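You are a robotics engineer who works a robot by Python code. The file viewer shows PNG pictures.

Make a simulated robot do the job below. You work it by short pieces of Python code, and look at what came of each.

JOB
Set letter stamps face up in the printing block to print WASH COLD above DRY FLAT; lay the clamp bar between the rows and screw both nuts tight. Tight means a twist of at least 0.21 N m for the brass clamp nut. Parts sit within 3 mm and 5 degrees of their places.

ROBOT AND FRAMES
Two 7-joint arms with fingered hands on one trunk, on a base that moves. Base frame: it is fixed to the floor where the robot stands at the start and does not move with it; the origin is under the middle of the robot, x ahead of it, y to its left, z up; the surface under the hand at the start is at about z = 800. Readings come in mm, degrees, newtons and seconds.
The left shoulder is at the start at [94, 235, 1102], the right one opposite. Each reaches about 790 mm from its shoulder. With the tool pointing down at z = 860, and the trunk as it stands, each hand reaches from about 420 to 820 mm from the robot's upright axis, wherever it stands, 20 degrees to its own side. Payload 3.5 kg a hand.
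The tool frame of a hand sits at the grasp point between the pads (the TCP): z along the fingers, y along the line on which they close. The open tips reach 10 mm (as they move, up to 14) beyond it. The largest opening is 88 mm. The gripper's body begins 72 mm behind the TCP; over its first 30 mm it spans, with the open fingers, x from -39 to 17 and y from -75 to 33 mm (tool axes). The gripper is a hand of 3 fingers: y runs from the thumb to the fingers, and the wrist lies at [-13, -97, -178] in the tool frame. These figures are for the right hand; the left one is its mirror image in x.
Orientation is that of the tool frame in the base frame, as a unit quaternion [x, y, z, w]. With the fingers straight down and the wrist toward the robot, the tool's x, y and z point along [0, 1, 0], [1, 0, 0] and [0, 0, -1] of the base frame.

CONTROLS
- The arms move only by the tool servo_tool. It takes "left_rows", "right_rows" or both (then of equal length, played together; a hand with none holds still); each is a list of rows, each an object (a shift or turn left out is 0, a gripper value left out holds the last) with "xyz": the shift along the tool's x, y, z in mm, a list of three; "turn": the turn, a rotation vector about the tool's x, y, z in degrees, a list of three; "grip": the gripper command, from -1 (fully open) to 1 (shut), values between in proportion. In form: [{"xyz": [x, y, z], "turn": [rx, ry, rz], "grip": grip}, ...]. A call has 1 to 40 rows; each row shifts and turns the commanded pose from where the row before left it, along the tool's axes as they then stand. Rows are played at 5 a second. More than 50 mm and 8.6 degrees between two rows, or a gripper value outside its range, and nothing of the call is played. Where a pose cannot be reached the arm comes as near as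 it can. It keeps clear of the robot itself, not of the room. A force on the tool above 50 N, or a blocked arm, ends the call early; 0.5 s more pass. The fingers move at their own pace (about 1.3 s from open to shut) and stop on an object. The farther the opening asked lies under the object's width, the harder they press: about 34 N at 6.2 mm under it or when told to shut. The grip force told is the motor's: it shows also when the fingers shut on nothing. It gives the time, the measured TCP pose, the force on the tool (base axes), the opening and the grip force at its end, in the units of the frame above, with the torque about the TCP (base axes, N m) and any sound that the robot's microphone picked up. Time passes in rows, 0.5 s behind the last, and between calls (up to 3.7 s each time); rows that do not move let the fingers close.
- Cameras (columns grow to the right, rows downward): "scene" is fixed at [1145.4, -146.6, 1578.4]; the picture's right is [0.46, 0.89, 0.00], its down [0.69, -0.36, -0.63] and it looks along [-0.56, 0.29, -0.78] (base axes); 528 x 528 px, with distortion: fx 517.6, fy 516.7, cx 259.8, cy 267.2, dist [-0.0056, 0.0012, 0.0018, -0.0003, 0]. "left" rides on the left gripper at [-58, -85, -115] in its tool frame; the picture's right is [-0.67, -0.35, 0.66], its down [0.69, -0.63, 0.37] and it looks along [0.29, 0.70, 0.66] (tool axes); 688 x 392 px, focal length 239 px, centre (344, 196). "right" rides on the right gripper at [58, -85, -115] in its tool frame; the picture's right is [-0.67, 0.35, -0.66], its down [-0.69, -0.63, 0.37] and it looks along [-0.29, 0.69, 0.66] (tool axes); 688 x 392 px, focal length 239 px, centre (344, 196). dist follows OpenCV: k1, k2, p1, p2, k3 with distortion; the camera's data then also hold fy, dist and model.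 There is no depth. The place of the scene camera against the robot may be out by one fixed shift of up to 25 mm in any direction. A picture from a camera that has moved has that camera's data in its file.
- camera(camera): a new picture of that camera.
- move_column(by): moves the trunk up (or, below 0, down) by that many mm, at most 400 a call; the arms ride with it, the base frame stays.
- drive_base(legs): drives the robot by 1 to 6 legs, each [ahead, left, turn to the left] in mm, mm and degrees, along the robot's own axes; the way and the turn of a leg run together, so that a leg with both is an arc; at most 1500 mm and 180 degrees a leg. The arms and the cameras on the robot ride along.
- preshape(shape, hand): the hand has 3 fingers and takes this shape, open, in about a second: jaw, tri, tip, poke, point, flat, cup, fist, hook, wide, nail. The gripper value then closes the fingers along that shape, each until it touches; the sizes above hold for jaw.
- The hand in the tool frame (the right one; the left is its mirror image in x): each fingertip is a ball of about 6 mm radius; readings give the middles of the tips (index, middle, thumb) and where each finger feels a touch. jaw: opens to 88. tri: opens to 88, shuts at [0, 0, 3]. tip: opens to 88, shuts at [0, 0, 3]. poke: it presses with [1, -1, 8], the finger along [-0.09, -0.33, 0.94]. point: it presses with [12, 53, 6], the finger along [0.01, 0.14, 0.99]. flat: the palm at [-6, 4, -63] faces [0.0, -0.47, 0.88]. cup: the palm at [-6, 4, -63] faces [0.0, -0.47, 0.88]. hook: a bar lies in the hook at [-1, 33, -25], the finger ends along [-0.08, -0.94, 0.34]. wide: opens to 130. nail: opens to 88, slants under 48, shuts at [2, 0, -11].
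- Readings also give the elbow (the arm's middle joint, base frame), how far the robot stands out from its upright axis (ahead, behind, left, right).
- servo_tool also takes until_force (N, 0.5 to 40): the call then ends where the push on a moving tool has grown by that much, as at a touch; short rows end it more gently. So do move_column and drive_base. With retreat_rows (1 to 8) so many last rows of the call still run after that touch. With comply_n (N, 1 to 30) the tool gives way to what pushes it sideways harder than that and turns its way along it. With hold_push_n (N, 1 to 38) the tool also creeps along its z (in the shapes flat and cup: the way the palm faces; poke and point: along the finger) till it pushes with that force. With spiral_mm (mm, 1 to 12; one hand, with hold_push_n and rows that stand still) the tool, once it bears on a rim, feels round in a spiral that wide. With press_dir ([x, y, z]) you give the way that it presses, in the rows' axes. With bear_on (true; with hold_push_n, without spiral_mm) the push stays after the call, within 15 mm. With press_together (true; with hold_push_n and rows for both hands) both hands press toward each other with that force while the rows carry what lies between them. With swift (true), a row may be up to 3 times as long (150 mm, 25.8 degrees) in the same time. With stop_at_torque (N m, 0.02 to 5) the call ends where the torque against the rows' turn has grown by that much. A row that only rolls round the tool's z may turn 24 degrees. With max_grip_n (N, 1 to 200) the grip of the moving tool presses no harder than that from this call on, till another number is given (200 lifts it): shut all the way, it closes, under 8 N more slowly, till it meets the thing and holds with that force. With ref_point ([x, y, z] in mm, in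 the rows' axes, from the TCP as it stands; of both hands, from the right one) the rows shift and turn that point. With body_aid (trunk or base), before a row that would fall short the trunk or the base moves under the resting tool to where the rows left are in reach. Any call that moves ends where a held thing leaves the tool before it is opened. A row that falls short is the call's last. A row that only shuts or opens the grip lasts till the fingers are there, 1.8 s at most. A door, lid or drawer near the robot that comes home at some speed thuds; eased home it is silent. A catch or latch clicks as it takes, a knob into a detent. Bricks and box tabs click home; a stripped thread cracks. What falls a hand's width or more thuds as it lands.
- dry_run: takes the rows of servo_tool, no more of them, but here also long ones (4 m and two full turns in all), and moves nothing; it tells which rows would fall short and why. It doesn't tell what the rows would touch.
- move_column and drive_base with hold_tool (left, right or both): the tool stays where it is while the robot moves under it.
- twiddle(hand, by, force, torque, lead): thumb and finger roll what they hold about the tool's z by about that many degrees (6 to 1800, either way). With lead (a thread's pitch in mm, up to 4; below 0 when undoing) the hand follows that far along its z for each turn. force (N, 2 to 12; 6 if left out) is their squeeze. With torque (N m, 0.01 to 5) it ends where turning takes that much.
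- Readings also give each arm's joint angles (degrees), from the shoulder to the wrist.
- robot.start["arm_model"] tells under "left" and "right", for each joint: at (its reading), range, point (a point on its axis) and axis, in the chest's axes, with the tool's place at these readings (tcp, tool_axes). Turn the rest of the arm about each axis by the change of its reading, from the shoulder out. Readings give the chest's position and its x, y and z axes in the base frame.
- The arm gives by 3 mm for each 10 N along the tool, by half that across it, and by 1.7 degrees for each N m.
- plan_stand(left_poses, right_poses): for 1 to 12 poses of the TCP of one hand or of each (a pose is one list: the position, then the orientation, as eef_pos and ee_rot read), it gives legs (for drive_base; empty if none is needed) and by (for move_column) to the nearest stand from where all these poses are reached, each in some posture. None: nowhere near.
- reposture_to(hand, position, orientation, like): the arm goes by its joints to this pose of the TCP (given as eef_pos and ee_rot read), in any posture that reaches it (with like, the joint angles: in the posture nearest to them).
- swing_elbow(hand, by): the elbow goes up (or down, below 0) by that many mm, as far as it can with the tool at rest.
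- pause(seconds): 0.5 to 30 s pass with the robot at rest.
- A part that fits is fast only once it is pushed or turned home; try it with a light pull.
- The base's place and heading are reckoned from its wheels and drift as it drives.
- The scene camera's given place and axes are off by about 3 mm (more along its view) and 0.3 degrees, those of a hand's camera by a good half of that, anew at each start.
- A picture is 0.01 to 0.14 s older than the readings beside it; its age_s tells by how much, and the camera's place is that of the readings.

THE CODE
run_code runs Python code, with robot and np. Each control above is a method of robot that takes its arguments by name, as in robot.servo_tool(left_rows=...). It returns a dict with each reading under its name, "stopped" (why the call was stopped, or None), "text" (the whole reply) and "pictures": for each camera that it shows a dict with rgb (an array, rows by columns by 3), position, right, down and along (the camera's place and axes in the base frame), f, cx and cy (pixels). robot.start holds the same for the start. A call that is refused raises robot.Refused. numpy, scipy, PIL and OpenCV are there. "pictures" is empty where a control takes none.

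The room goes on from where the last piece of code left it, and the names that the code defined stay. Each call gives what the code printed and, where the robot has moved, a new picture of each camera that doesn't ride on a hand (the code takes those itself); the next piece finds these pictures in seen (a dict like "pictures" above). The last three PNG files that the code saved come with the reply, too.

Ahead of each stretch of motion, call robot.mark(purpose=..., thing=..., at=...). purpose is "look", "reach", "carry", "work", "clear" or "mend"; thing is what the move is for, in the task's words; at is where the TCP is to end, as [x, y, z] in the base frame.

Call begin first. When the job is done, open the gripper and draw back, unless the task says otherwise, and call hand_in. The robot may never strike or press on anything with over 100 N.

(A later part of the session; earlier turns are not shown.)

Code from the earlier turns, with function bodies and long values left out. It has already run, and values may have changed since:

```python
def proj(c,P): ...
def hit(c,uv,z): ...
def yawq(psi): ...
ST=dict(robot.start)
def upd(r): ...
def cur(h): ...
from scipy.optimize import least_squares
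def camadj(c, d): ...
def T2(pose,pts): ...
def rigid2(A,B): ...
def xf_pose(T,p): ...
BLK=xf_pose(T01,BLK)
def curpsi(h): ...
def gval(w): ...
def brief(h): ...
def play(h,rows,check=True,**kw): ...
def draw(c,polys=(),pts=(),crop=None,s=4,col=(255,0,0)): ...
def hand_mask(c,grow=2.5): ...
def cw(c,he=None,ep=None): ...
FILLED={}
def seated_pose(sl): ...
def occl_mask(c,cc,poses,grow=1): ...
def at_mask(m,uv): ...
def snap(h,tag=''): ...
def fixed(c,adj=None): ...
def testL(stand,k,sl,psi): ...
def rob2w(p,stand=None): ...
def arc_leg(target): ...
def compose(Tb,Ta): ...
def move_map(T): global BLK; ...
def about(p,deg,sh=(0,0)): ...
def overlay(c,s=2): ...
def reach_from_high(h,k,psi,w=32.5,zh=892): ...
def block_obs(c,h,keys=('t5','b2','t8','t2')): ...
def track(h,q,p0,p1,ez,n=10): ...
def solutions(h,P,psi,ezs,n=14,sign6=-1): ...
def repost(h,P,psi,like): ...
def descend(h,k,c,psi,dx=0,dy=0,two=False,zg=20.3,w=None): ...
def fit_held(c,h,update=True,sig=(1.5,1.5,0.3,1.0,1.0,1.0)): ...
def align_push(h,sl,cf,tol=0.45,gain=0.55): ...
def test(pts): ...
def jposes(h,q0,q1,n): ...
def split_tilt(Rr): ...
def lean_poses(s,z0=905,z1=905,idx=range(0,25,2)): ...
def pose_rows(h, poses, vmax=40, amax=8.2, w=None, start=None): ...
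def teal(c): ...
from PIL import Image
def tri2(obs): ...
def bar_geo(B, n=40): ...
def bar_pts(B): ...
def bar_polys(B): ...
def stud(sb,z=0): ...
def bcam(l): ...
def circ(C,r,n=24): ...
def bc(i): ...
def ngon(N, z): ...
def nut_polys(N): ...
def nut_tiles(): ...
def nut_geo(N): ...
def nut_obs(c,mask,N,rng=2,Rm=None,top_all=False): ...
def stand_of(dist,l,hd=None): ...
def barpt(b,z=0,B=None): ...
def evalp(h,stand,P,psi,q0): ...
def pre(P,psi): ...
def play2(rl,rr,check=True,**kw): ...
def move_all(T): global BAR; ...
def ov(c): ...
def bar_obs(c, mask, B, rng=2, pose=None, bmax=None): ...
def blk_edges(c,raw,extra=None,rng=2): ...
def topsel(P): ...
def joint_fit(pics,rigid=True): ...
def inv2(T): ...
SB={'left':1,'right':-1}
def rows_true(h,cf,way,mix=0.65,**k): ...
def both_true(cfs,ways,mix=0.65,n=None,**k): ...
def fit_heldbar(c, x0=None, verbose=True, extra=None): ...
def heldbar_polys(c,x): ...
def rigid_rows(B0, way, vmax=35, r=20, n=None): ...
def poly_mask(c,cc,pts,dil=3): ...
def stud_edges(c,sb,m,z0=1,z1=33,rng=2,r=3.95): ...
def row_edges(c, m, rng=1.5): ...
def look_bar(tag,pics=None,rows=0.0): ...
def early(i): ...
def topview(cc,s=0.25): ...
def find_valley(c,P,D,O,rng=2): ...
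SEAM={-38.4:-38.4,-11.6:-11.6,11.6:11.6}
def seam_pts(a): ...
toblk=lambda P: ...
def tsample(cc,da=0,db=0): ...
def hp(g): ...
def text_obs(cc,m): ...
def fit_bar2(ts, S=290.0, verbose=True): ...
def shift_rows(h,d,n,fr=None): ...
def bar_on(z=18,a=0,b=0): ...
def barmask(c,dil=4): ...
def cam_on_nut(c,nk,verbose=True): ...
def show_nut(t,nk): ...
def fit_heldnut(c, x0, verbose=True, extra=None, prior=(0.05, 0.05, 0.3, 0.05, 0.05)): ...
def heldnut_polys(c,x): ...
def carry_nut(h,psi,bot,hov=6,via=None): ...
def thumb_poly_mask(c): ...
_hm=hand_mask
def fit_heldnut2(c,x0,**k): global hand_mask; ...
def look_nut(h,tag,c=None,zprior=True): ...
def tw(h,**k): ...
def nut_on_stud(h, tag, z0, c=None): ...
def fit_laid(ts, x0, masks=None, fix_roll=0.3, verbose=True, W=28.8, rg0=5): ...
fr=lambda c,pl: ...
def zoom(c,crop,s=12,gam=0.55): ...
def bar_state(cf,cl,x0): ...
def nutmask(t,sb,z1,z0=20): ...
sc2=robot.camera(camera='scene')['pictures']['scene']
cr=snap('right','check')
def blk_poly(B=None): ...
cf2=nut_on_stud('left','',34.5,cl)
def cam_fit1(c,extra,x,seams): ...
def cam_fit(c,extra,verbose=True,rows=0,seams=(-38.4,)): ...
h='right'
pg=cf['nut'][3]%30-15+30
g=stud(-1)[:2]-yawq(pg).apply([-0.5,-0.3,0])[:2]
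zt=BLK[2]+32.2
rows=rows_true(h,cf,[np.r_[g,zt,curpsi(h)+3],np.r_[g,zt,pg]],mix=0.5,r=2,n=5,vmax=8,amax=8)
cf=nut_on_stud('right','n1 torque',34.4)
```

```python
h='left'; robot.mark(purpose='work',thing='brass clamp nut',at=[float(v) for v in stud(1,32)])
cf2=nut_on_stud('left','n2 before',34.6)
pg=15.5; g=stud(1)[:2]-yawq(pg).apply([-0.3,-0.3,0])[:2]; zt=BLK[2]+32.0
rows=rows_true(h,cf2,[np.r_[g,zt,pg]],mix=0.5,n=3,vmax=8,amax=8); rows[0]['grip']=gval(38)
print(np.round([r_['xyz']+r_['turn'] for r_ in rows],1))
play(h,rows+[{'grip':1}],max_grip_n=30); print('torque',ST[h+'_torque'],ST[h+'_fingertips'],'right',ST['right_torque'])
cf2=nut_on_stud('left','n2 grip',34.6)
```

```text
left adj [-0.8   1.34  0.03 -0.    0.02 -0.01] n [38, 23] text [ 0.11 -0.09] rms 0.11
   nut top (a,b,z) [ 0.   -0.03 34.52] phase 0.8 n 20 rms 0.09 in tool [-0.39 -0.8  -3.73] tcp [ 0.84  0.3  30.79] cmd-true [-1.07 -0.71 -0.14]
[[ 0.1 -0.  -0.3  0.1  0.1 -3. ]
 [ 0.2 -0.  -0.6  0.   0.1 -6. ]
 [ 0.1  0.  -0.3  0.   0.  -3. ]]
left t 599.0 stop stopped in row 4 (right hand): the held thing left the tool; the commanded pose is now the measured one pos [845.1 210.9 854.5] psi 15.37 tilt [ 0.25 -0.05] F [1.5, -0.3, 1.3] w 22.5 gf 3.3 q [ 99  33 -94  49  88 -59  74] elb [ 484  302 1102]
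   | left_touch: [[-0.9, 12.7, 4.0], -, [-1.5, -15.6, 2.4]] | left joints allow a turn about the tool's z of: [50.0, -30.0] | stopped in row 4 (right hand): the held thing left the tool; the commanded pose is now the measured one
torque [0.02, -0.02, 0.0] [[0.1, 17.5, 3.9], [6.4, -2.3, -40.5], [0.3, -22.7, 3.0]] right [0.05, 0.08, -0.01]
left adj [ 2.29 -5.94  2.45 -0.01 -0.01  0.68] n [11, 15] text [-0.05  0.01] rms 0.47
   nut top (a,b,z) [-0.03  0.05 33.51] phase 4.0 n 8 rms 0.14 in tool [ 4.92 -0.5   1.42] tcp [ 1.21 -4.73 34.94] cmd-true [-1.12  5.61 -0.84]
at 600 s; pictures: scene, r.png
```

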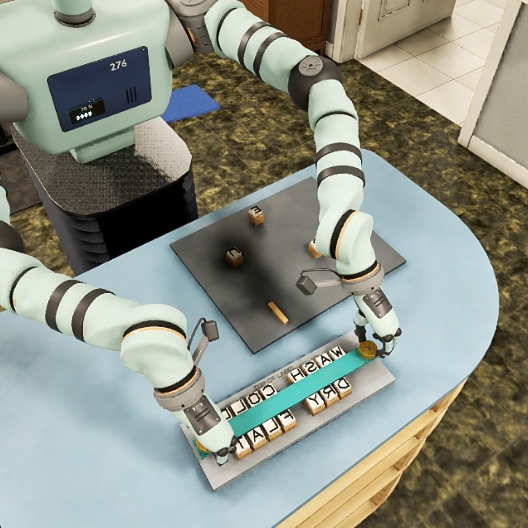

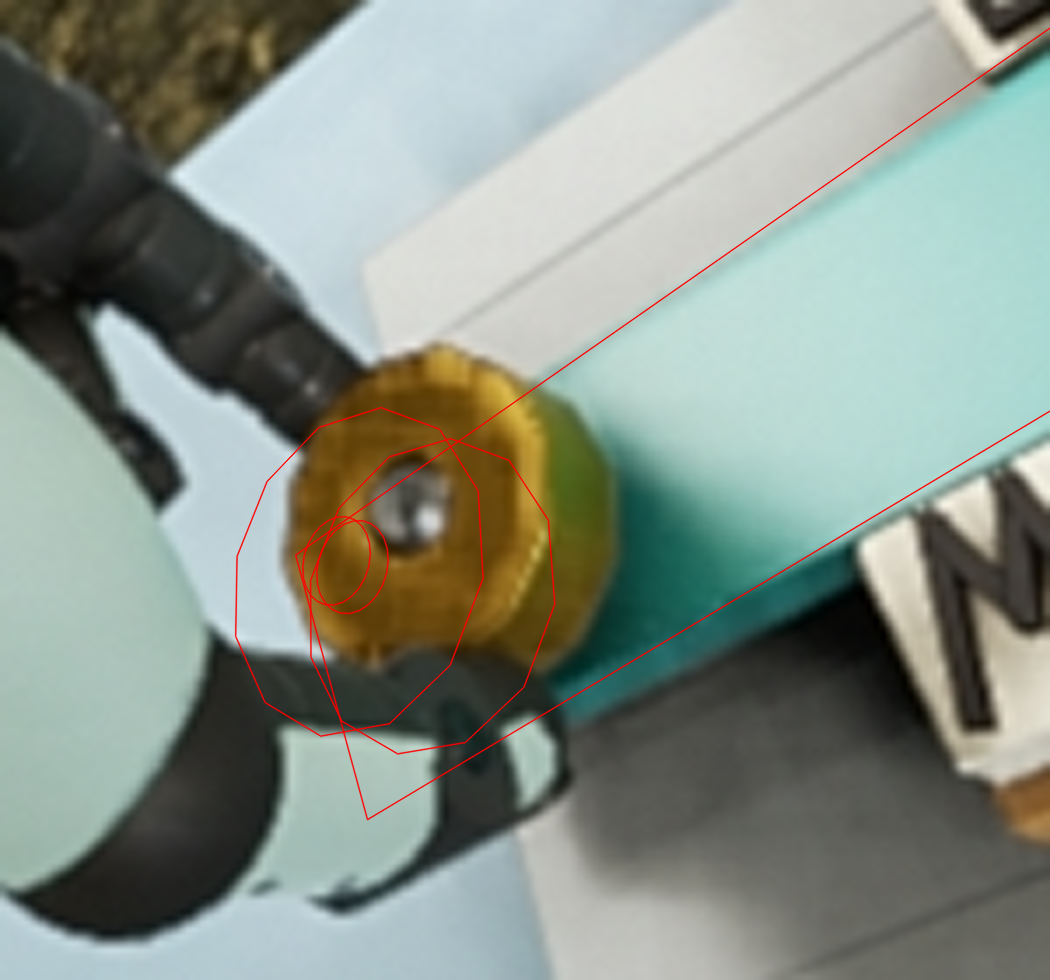

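```python
brief('right'); print({k_:ST[k_] for k_ in ST if k_.startswith(('right_','left_'))})
sc3=robot.camera(camera='scene')['pictures']['scene']; cl=snap('left','check 2'); cr=snap('right','check 2')
Image.fromarray(np.vstack([draw(cw(c),fr(cw(c),blk_poly())+[circ(stud(SB[c['hand']],35.8),4)],s=2) for c in (cl,cr)])).save('m.png')
Image.fromarray(np.hstack([zoom(sc2,(165,320,410,510),4,1),zoom(sc3,(165,320,410,510),4,1)])).save('s.png')
```

```text
right t 599.0 stop stopped in row 4 (right hand): the held thing left the tool; the commanded pose is now the measured one pos [881.8 -74.  855. ] psi 9.98 tilt [0.22 0.26] F [-0.5, -0.5, 4.7] w 11.8 gf 30.3 q [ 82  31 -52  49  69 -70  52] elb [ 541 -260 1038]
{'left_eef_pos': [845.1, 210.9, 854.5], 'left_ee_rot': [0.606, 0.795, 0.001, 0.002], 'left_wrist_force': [1.5, -0.3, 1.3], 'left_torque': [0.02, -0.02, 0.0], 'left_width': 22.5, 'left_gripper_force': 3.3, 'left_shape': 'tip', 'left_fingertips': [[0.1, 17.5, 3.9], [6.4, -2.3, -40.5], [0.3, -22.7, 3.0]], 'left_joint angles': [98.6, 32.6, -94.0, 48.8, 88.5, -58.9, 74.0], 'left_elbow': [484.4, 302.4, 1102.4], 'right_eef_pos': [881.8, -74.0, 855.0], 'right_ee_rot': [0.643, 0.766, 0.003, 0.0], 'right_wrist_force': [-0.5, -0.5, 4.7], 'right_torque': [0.05, 0.08, -0.01], 'right_width': 11.8, 'right_gripper_force': 30.3, 'right_shape': 'tip', 'right_fingertips': [[3.8, -8.8, -5.7], [-6.7, -1.4, -49.6], [11.9, 16.5, -12.6]], 'right_joint angles': [82.2, 31.3, -52.3, 49.4, 69.3, -69.9, 51.8], 'right_elbow': [540.8, -260.3, 1037.5], 'left_mean force': [-0.27, 0.28, -0.04], 'right_mean force': [0.21, 0.11, 0.2], 'right_touch': [[0.1, 13.4, 3.1], None, [-0.7, -16.1, 1.6]], 'left_touch': [[-0.9, 12.7, 4.0], None, [-1.5, -15.6, 2.4]]}
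at 600 s; pictures: scene, m.png, s.png
```

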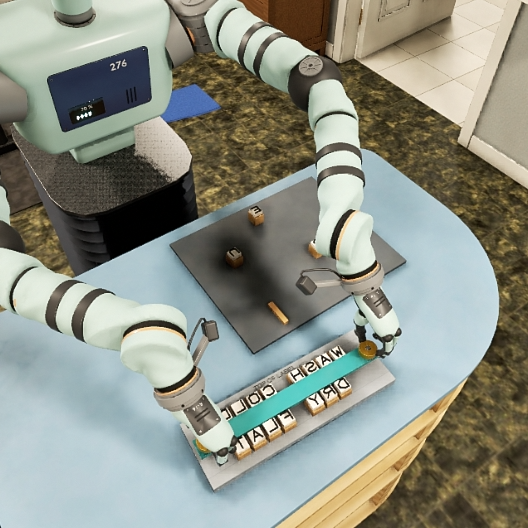

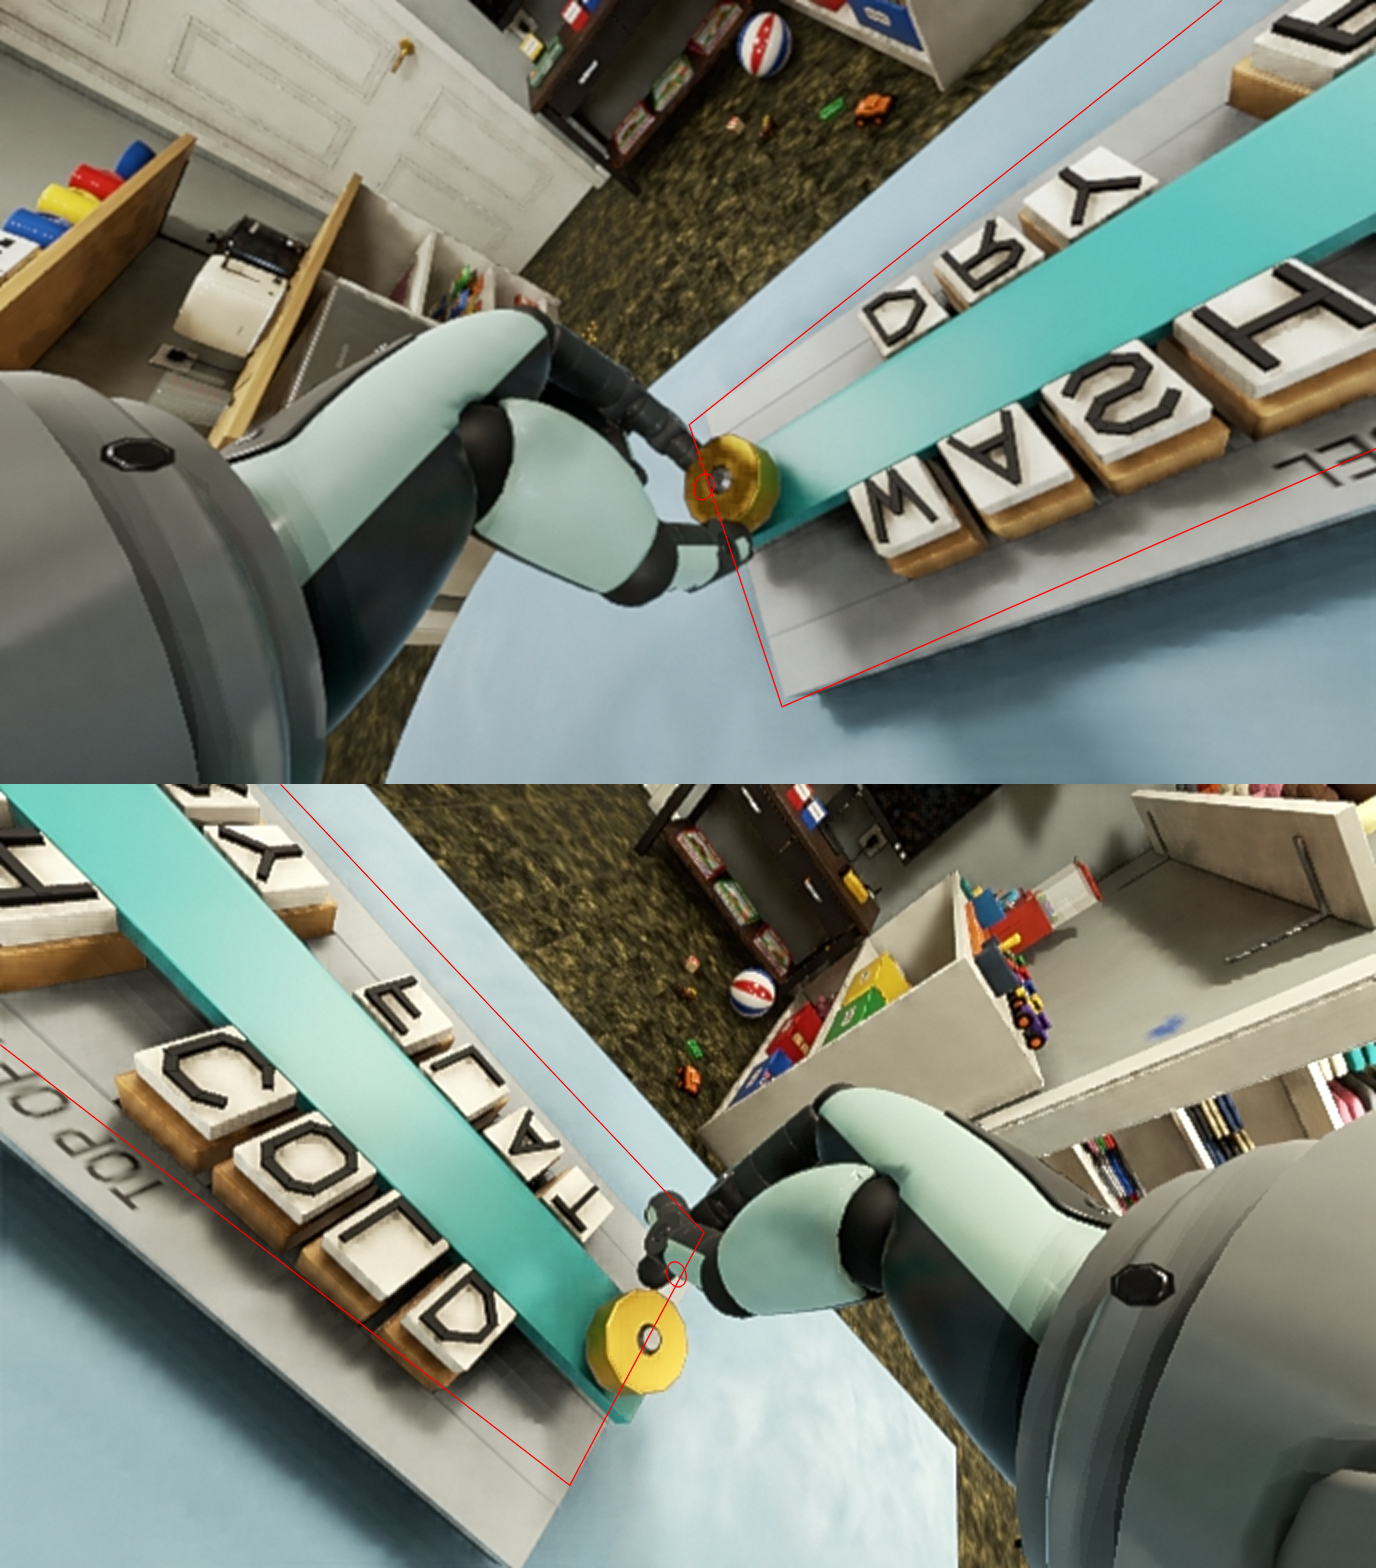

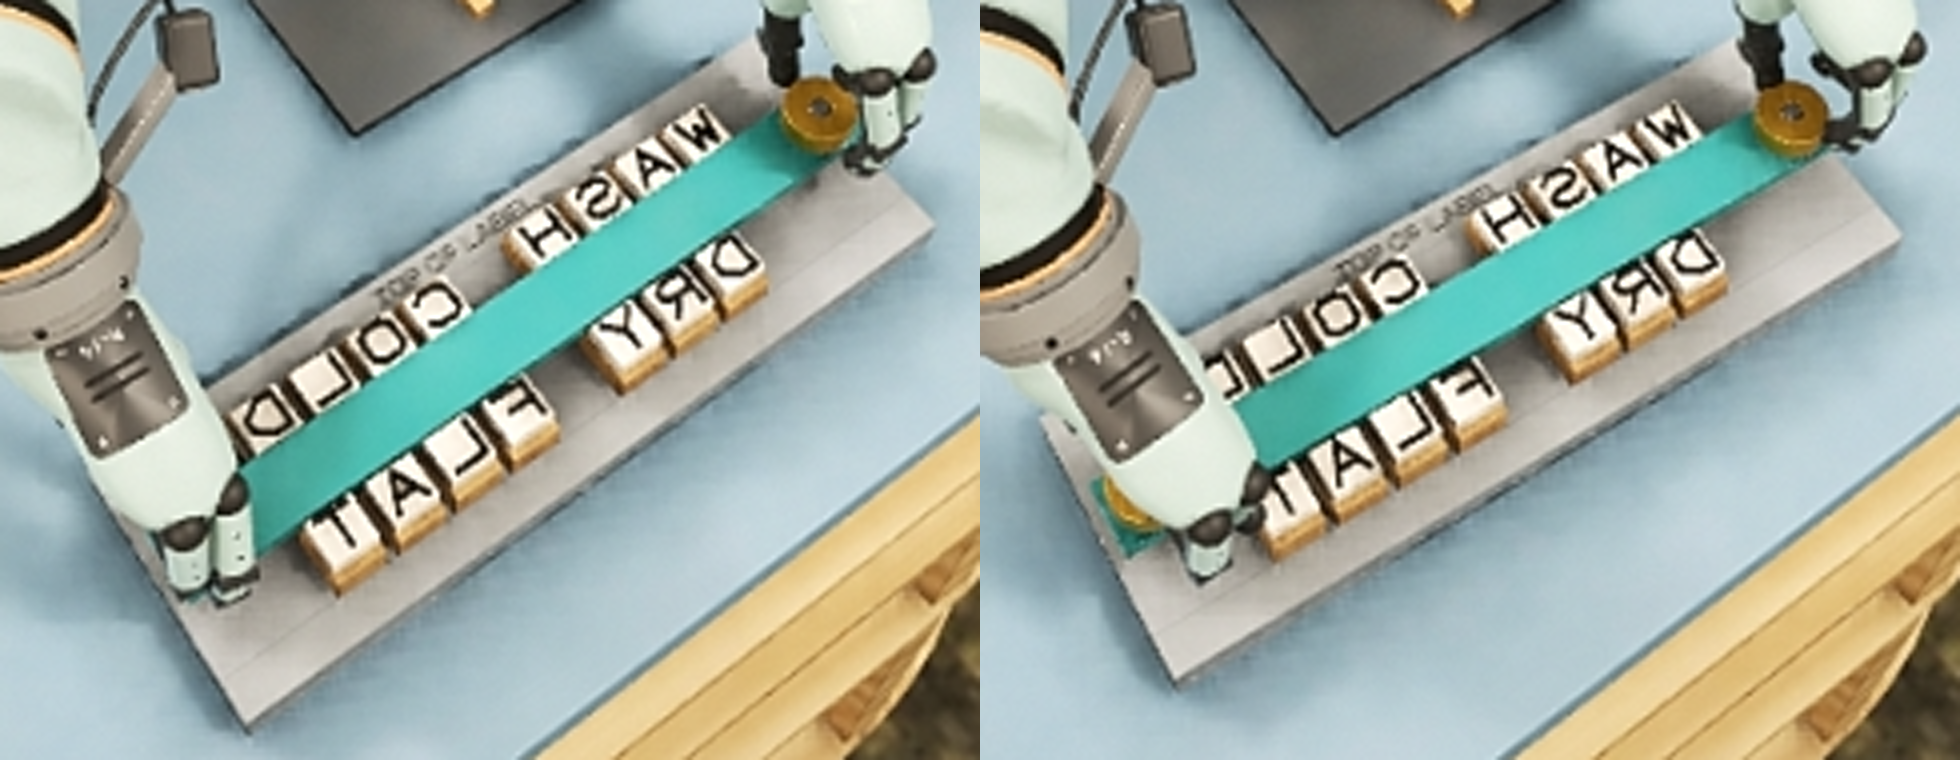

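```python
robot.mark(purpose='mend',thing='brass clamp nut',at=[float(v) for v in cur('right')[0]+[0,0,36]])
rl=[{'grip':gval(44)},{},{},{'xyz':[0,0,-10]},{'xyz':[0,0,-16]},{'xyz':[0,0,-10]}]
rr=[{'xyz':[0,0,-8]},{'xyz':[0,0,-16]},{'xyz':[0,0,-12]},{'grip':gval(44)},{},{}]
play2(rl,rr,check=False,max_grip_n=15)
print(ST['left_fingertips'],ST['right_fingertips'])
cl=snap('left','lifted'); cr=snap('right','lifted')
Image.fromarray(np.vstack([draw(cw(c),fr(cw(c),blk_poly())+[circ(stud(SB[c['hand']],35.8),4)],s=2) for c in (cl,cr)])).save('m.png')
```

```text
left t 601.8 stop None pos [844.2 211.4 890.2] psi 15.37 tilt [0.16 0.02] F [0.4, 0.6, 0.2] w 44.3 gf 0.0 q [102  35 -92  52  91 -63  75] elb [ 481  307 1125]
right t 601.8 stop None pos [882.6 -74.4 890.3] psi 9.98 tilt [0.22 0.26] F [0.1, 0.1, 0.6] w 43.8 gf 0.2 q [ 84  33 -51  52  72 -75  53] elb [ 545 -262 1050]
   | left joints allow a turn about the tool's z of: [50.0, -30.0] | right joints allow a turn about the tool's z of: [50.0, -40.0]
[[-0.2, 27.9, 2.7], [8.0, -3.3, -40.3], [-0.3, -28.3, 2.9]] [[-0.2, 28.3, 3.3], [-7.4, -3.3, -39.4], [-0.4, -28.3, 3.2]]
at 602 s; pictures: scene, m.png
```

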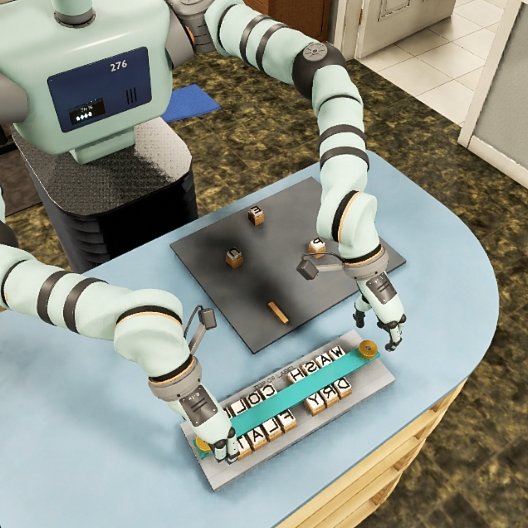

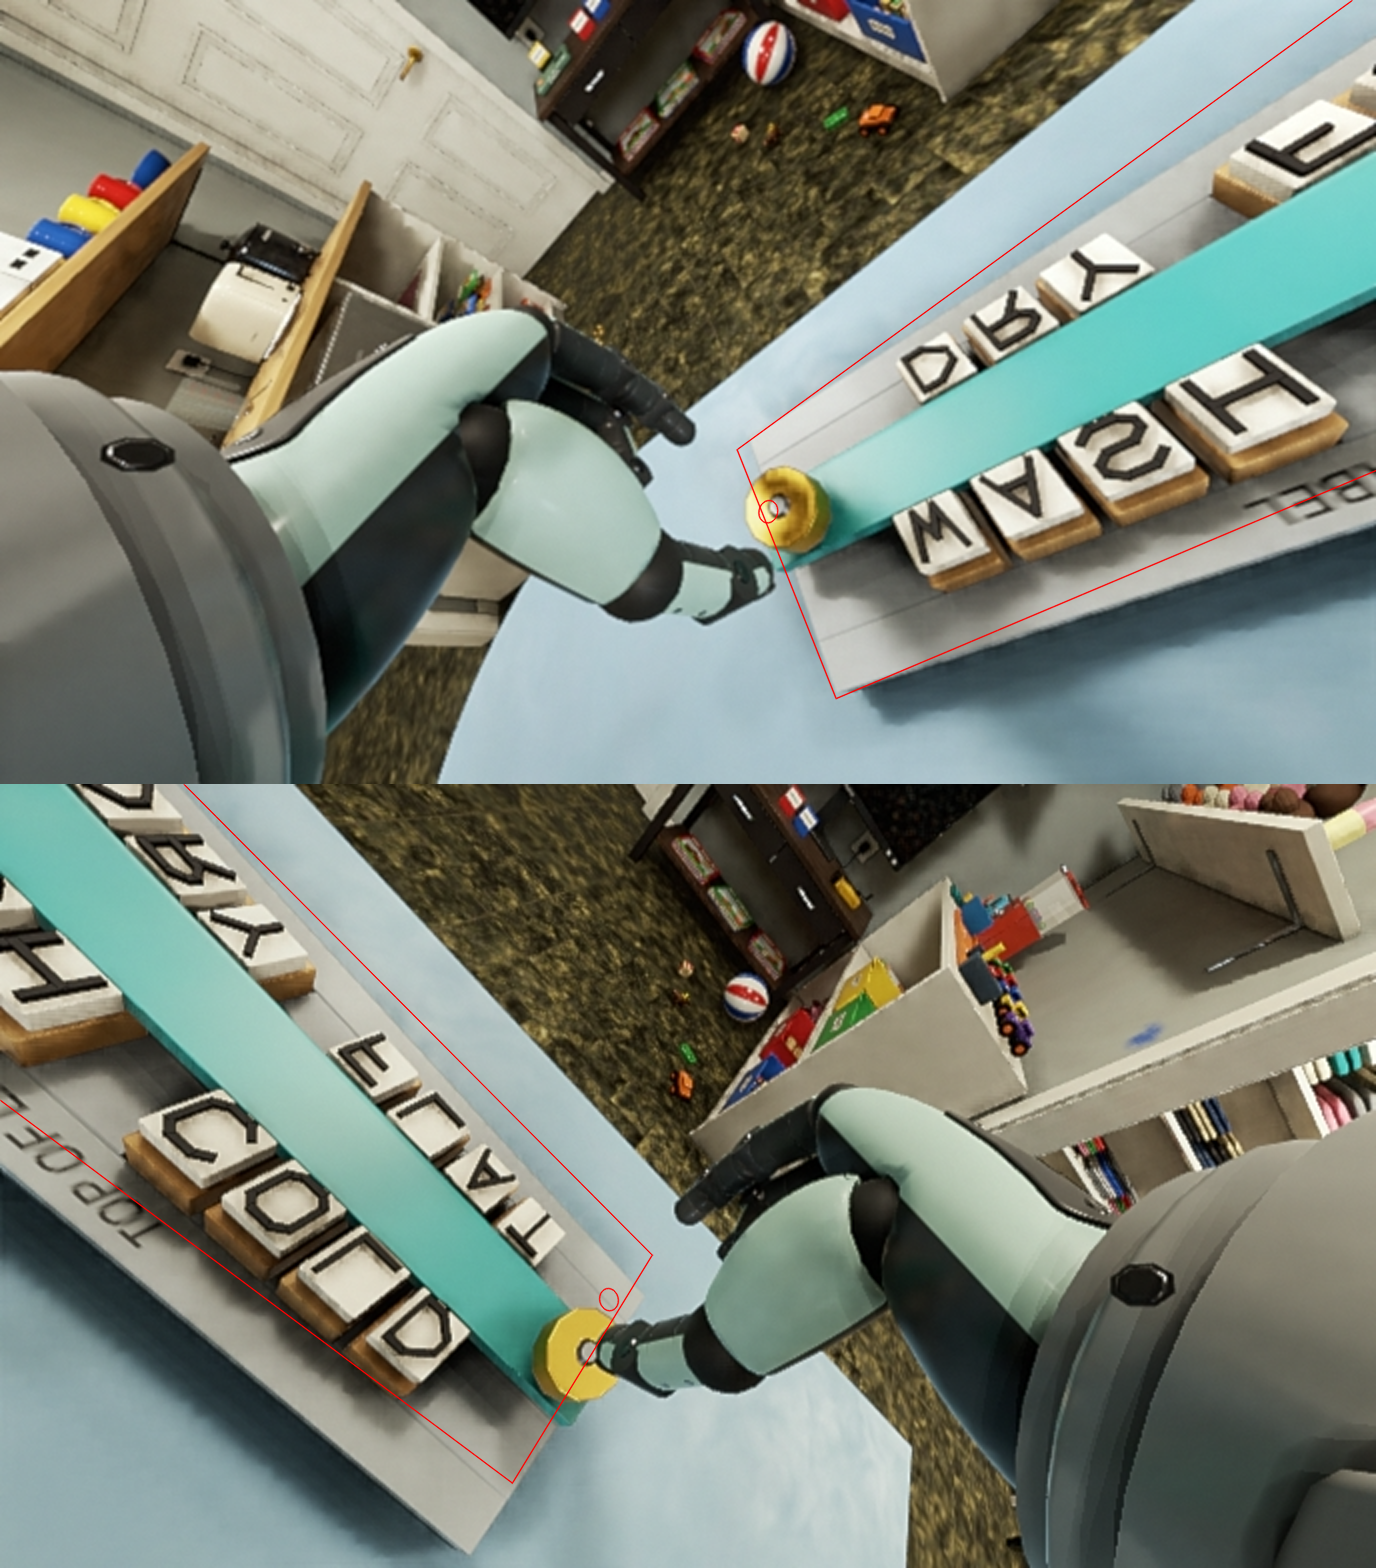

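```python
BLK0=BLK.copy()
def refit_block(pics,B):
    global BLK
    BLK=np.array(B,float)
    for it in range(3):
        A=[];Bq=[]
        for c in pics:
            sb=SB[c['hand']]; cc=cw(c); x=cam_fit(c,barmask(c)|poly_mask(c,cc,np.r_[circ(stud(sb,37),17),circ(stud(sb,20),17)],3),verbose=(it==2))
            p=stud(sb,0); t=fixed(c); A.append(p[:2]); Bq.append(p[:2]-(t['tcp']-c['tcp'])[:2])
        if it<2: T,_=rigid2(A,Bq); BLK=xf_pose(T,BLK)
    print('BLK',np.round(BLK,2),'moved',np.round(BLK-BLK0,2))
pl_=hit(cw(cl),np.array([418,346.5]),BLK0[2]); pr_=hit(cw(cr),np.array([235,384.5]),BLK0[2])
T,res_=rigid2([T2(BLK0,[-55,165,0])[:2],T2(BLK0,[-55,-165,0])[:2]],[pl_[:2],pr_[:2]]); print(T,res_)
refit_block([cl,cr],xf_pose(T,BLK0))
print('studs moved',np.round(stud(1)-T2(BLK0,[0,145,0]),1),np.round(stud(-1)-T2(BLK0,[0,-145,0]),1))
_tpm=thumb_poly_mask
thumb_poly_mask=_hm
cf=nut_on_stud('right','',34.6,cr); Image.open('r.png').save('s.png'); cf2=nut_on_stud('left','',34.6,cl)
thumb_poly_mask=_tpm
fit_laid([cf,cf2],[0,0,19,19,0,0],[nutmask(cf,-1,36),nutmask(cf2,1,36)]);
```

```text
[-11.81543351  51.67206211   0.          -3.79837924] [[-0.00978873  0.16116435]
 [ 0.00978873 -0.16116435]]
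left adj [ 0.13 -0.01 -0.63  0.    0.    0.1 ] n [51, 16] text [-0.02  0.04] rms 0.19
right adj [-0.17 -0.64 -1.97  0.18 -0.05  0.11] n [71, 24] text [0.   0.12] rms 0.12
BLK [853.74  61.49 821.5    3.31] moved [-9.44 -5.14  0.   -3.96]
studs moved [ 0.5 -4.2  0. ] [-19.4  -6.1   0. ]
right adj [-0.18 -0.63 -1.98  0.18 -0.05  0.11] n [71, 24] text [-0.01  0.12] rms 0.12
   nut top (a,b,z) [-0.08 -0.04 34.76] phase 0.5 n 24 rms 0.10 in tool [ -5.2  -22.33  32.78] tcp [21.3   7.64 67.69] cmd-true [-0.67  0.45 -0.14]
left adj [ 0.13 -0.01 -0.63  0.    0.    0.1 ] n [51, 16] text [-0.02  0.04] rms 0.19
   nut top (a,b,z) [ 0.05 -0.05 34.18] phase 29.2 n 32 rms 0.14 in tool [-4.93 -1.1  34.74] tcp [-0.08  4.99 68.93] cmd-true [ 0.23 -0.13 -0.71]
a r/l [-0.61 -1.35] top z r/l [19.56 20.99] b 0.02 roll 0.1 n [30, 32] mad 0.08
at 602 s; pictures: s.png, r.png
```

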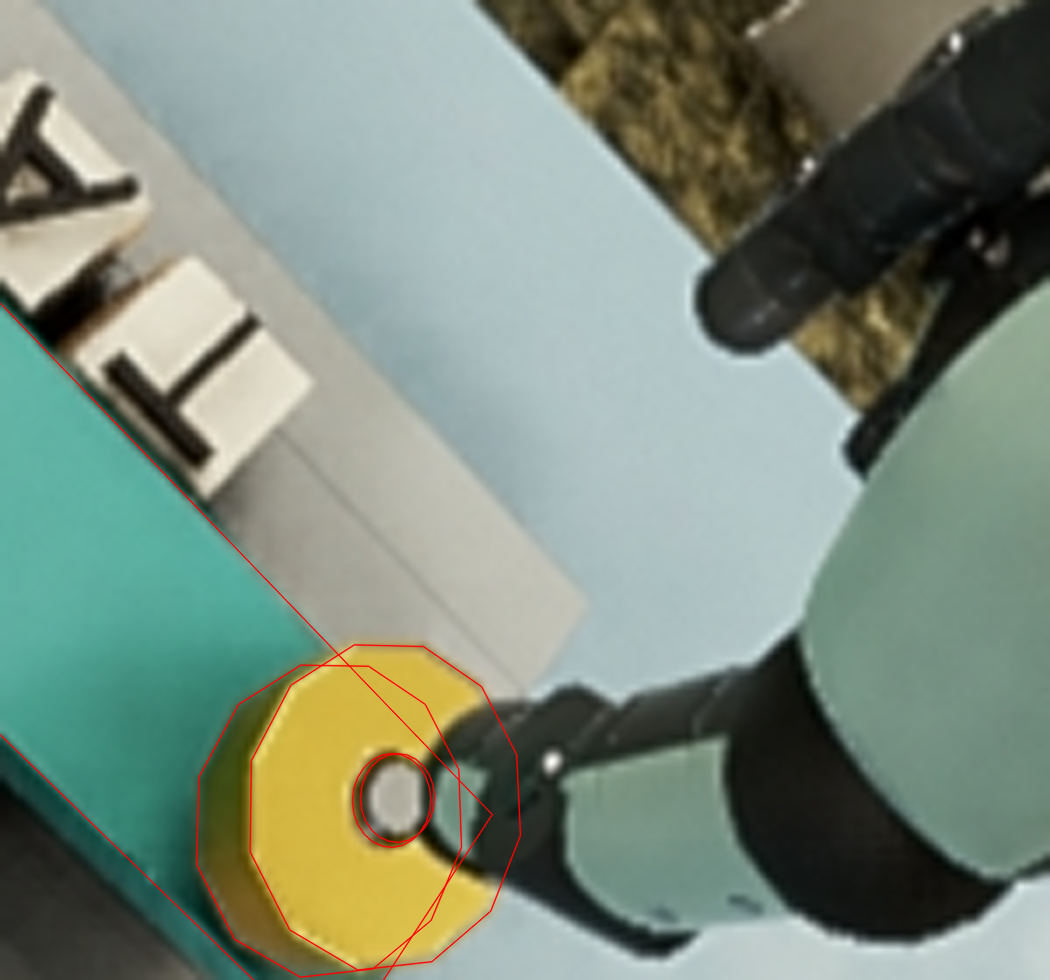

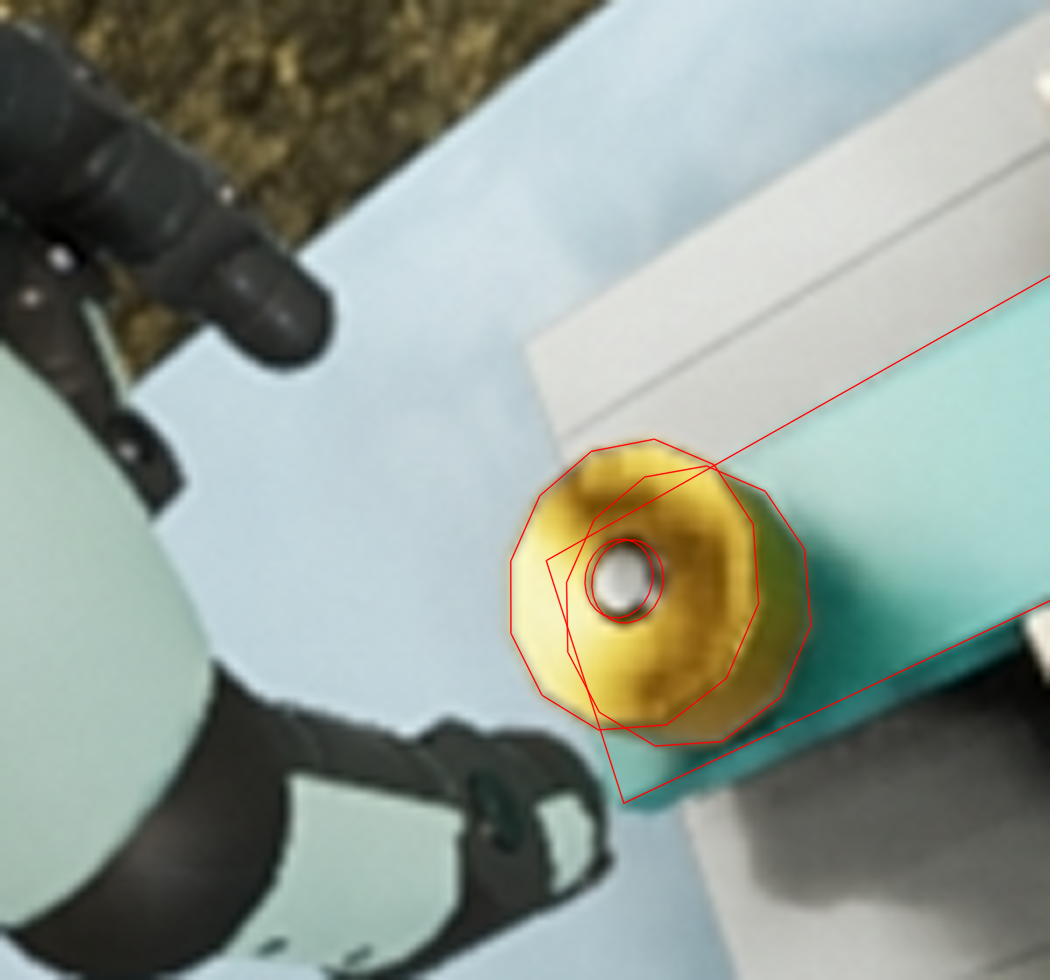

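```python
robot.mark(purpose='mend',thing='printing block',at=[float(v) for v in stud(-1,32)])
for h in ('right','left'):
    r=upd(robot.preshape(shape='tri',hand=h)); print(h,ST[h+'_shape'],ST[h+'_width'],ST[h+'_fingertips'],r['stopped'])
cfs={'left':cf2,'right':cf}; PG={'left':14.5,'right':15.0}
ways={h:[np.r_[stud(SB[h])[:2],BLK[2]+52,PG[h]]] for h in SB}
rl,rr=both_true(cfs,ways,vmax=12,n=4); rl[0]['grip']=gval(44); rr[0]['grip']=gval(44)
play2(rl+[{'grip':gval(44)}],rr+[{'grip':gval(44)}])
print(ST['left_fingertips'],ST['right_fingertips'])
cl=snap('left','tri hover'); cr=snap('right','tri hover')
Image.fromarray(np.hstack([zoom(cl,(270,150,450,320),5,1),zoom(cr,(238,150,418,320),5,1)])).save('m.png')
```

```text
right tri 79.4 [[7.2, 48.0, 3.6], [-6.8, 43.7, 4.4], [-0.1, -49.2, 1.8]] None
left tri 78.2 [[-7.2, 48.1, 3.1], [7.2, 45.9, 3.7], [-0.2, -49.9, 0.7]] None
left t 605.4 stop None pos [844.3 205.2 874.8] psi 14.22 tilt [0. 0.] F [-0.1, -0.4, 0.5] w 39.5 gf 0.1 q [100  34 -92  51  90 -62  74] elb [ 483  304 1112]
right t 605.4 stop None pos [861.7 -84.2 872.1] psi 15.02 tilt [0.23 0.11] F [0.1, 0.4, -0.2] w 38.1 gf 0.0 q [ 79  37 -50  61  72 -74  51] elb [ 535 -294 1033]
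   | left joints allow a turn about the tool's z of: [50.0, -30.0] | right joints allow a turn about the tool's z of: [60.0, -50.0]
[[-6.2, 25.5, 2.8], [7.8, 27.3, 3.4], [0.4, -22.9, 2.4]] [[6.7, 26.0, 4.6], [-7.4, 26.4, 3.0], [0.1, -21.9, 1.9]]
at 605 s; pictures: scene, m.png
```

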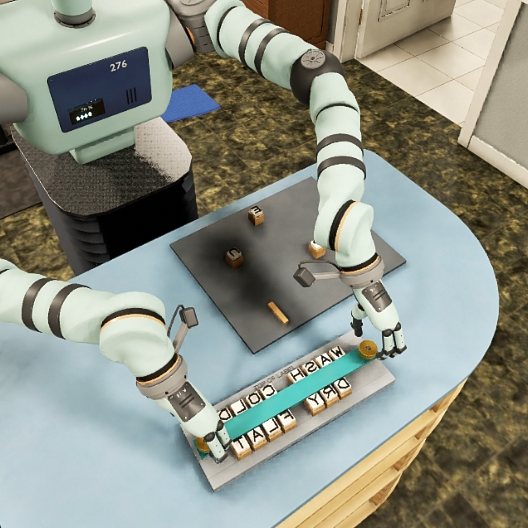

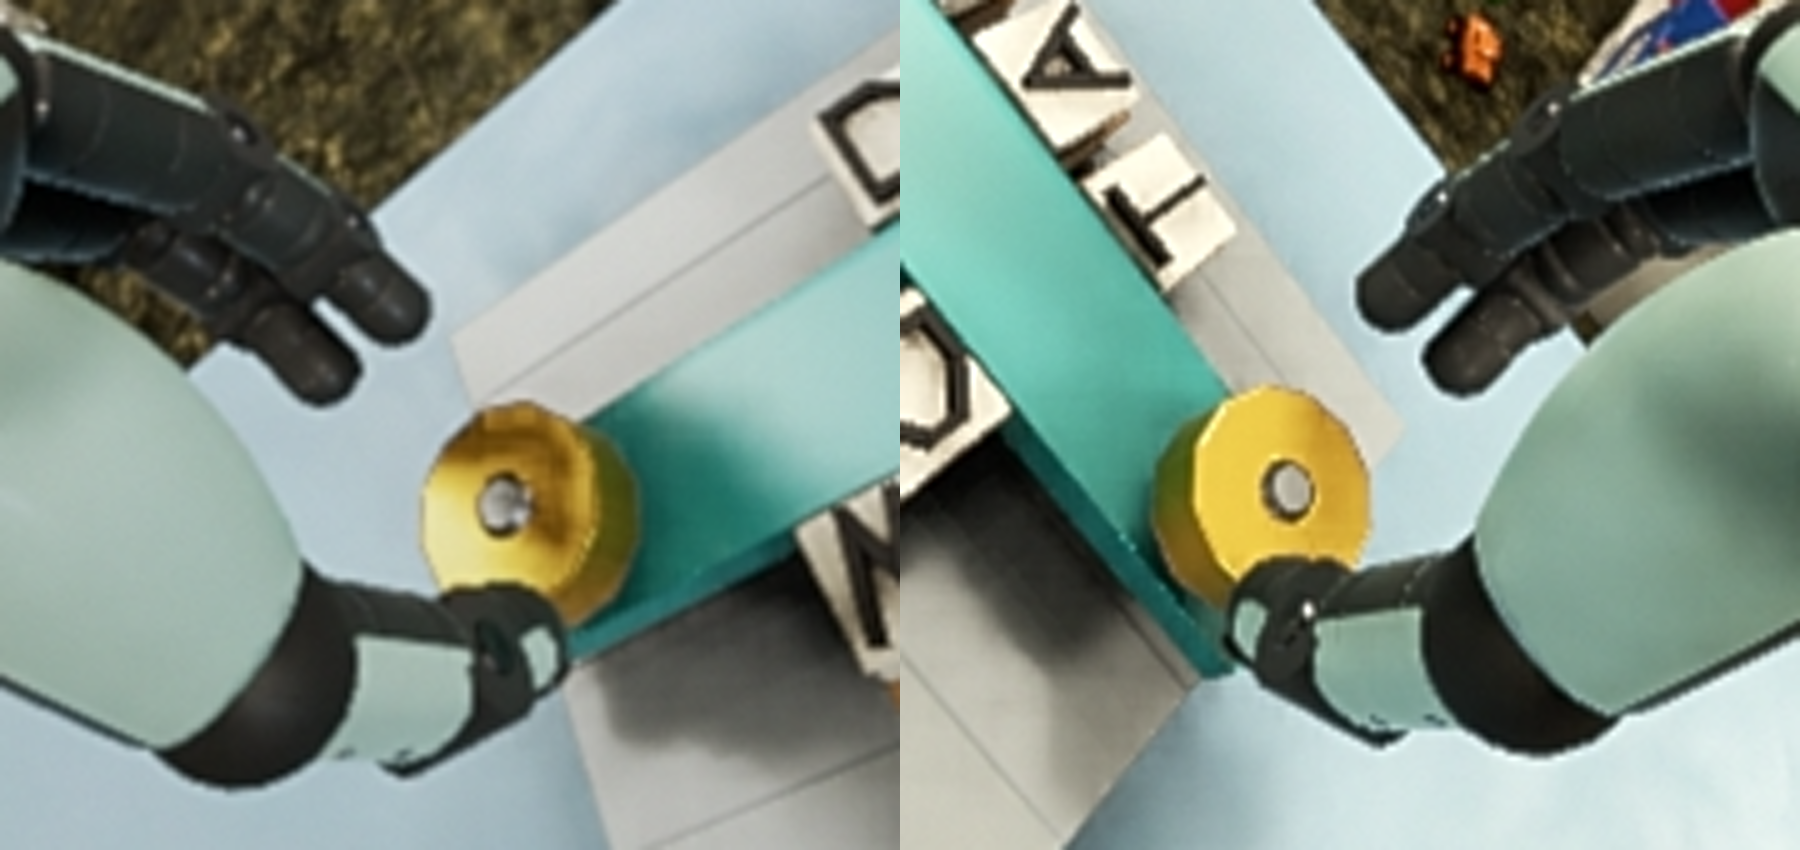

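```python
thumb_poly_mask=lambda c:_tpm(c)|_hm(c)
cfs={'left':nut_on_stud('left','',34.5,cl),'right':nut_on_stud('right','',34.6,cr)}
NOFF={'left':[0.2,2.2,0],'right':[-0.5,2.2,0]}
ways={h:[np.r_[stud(SB[h])[:2]-yawq(PG[h]).apply(NOFF[h])[:2],BLK[2]+z,PG[h]] for z in (44,32.4)] for h in SB}
rl,rr=both_true(cfs,ways,mix=0.5,vmax=8,n=5,r=3); rl[0]['grip']=gval(50); rr[0]['grip']=gval(50)
play2(rl,rr,until_force=5); print(ST['left_fingertips'],ST['right_fingertips'])
thumb_poly_mask=_tpm
cfs={}
for h in ('left','right'):
    cfs[h]=nut_on_stud(h,'tri open',34.5); Image.open('r.png').save(h+'.png')
Image.fromarray(np.hstack([np.array(Image.open(h+'.png')) for h in ('left','right')])).resize((1500,700)).save('m.png')
```

```text
left adj [-0.51  0.27  1.27 -0.   -0.01  0.13] n [46, 18] text [-0.05  0.02] rms 0.13
   nut top (a,b,z) [-0.05  0.04 34.32] phase 29.3 n 25 rms 0.14 in tool [ 0.06  0.03 18.54] tcp [-0.06 -0.03 52.86] cmd-true [-0.13 -1.03 -0.54]
right adj [-0.59 -0.26 -2.53  0.   -0.28  0.24] n [54, 23] text [-0.01  0.1 ] rms 0.09
   nut top (a,b,z) [-0.05 -0.02 34.54] phase 0.1 n 26 rms 0.11 in tool [ 0.71 -0.64 16.8 ] tcp [ 0.59 -0.6  51.34] cmd-true [-1.52  0.56  0.29]
left t 606.8 stop None pos [842.7 207.3 852.9] psi 14.86 tilt [-0.07 -0.09] F [0.2, -0.3, 0.0] w 49.2 gf 0.1 q [ 98  33 -93  50  88 -60  74] elb [ 485  300 1101]
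right t 606.8 stop None pos [860.1 -84.  854.5] psi 15.11 tilt [-0.55 -0.15] F [-0.1, 0.2, -0.5] w 48.6 gf 0.0 q [ 78  36 -51  60  72 -73  51] elb [ 535 -291 1023]
   | left joints allow a turn about the tool's z of: [50.0, -30.0] | right joints allow a turn about the tool's z of: [60.0, -50.0]
[[-6.7, 29.9, 2.7], [6.9, 30.9, 4.1], [0.3, -32.1, 1.8]] [[7.4, 30.9, 4.3], [-6.9, 30.2, 4.3], [0.4, -32.0, 2.9]]
left adj [ 1.02  1.5  -0.73  0.   -0.01  0.16] n [38, 16] text [-0.1   0.04] rms 0.10
   nut top (a,b,z) [-0.09  0.12 34.42] phase 29.6 n 21 rms 0.09 in tool [-0.71  1.22 -2.58] tcp [-1.42  0.56 31.84] cmd-true [-0.05 -1.   -0.01]
right adj [ 0.07 -0.01 -0.97 -0.   -0.13  0.17] n [41, 23] text [0.   0.08] rms 0.08
   nut top (a,b,z) [-0.02  0.01 34.62] phase 29.9 n 25 rms 0.10 in tool [ 0.02  1.31 -2.44] tcp [-1.32 -0.29 32.19] cmd-true [-0.85  0.16  0.8 ]
at 607 s; pictures: scene, r.png, right.png, m.png
```

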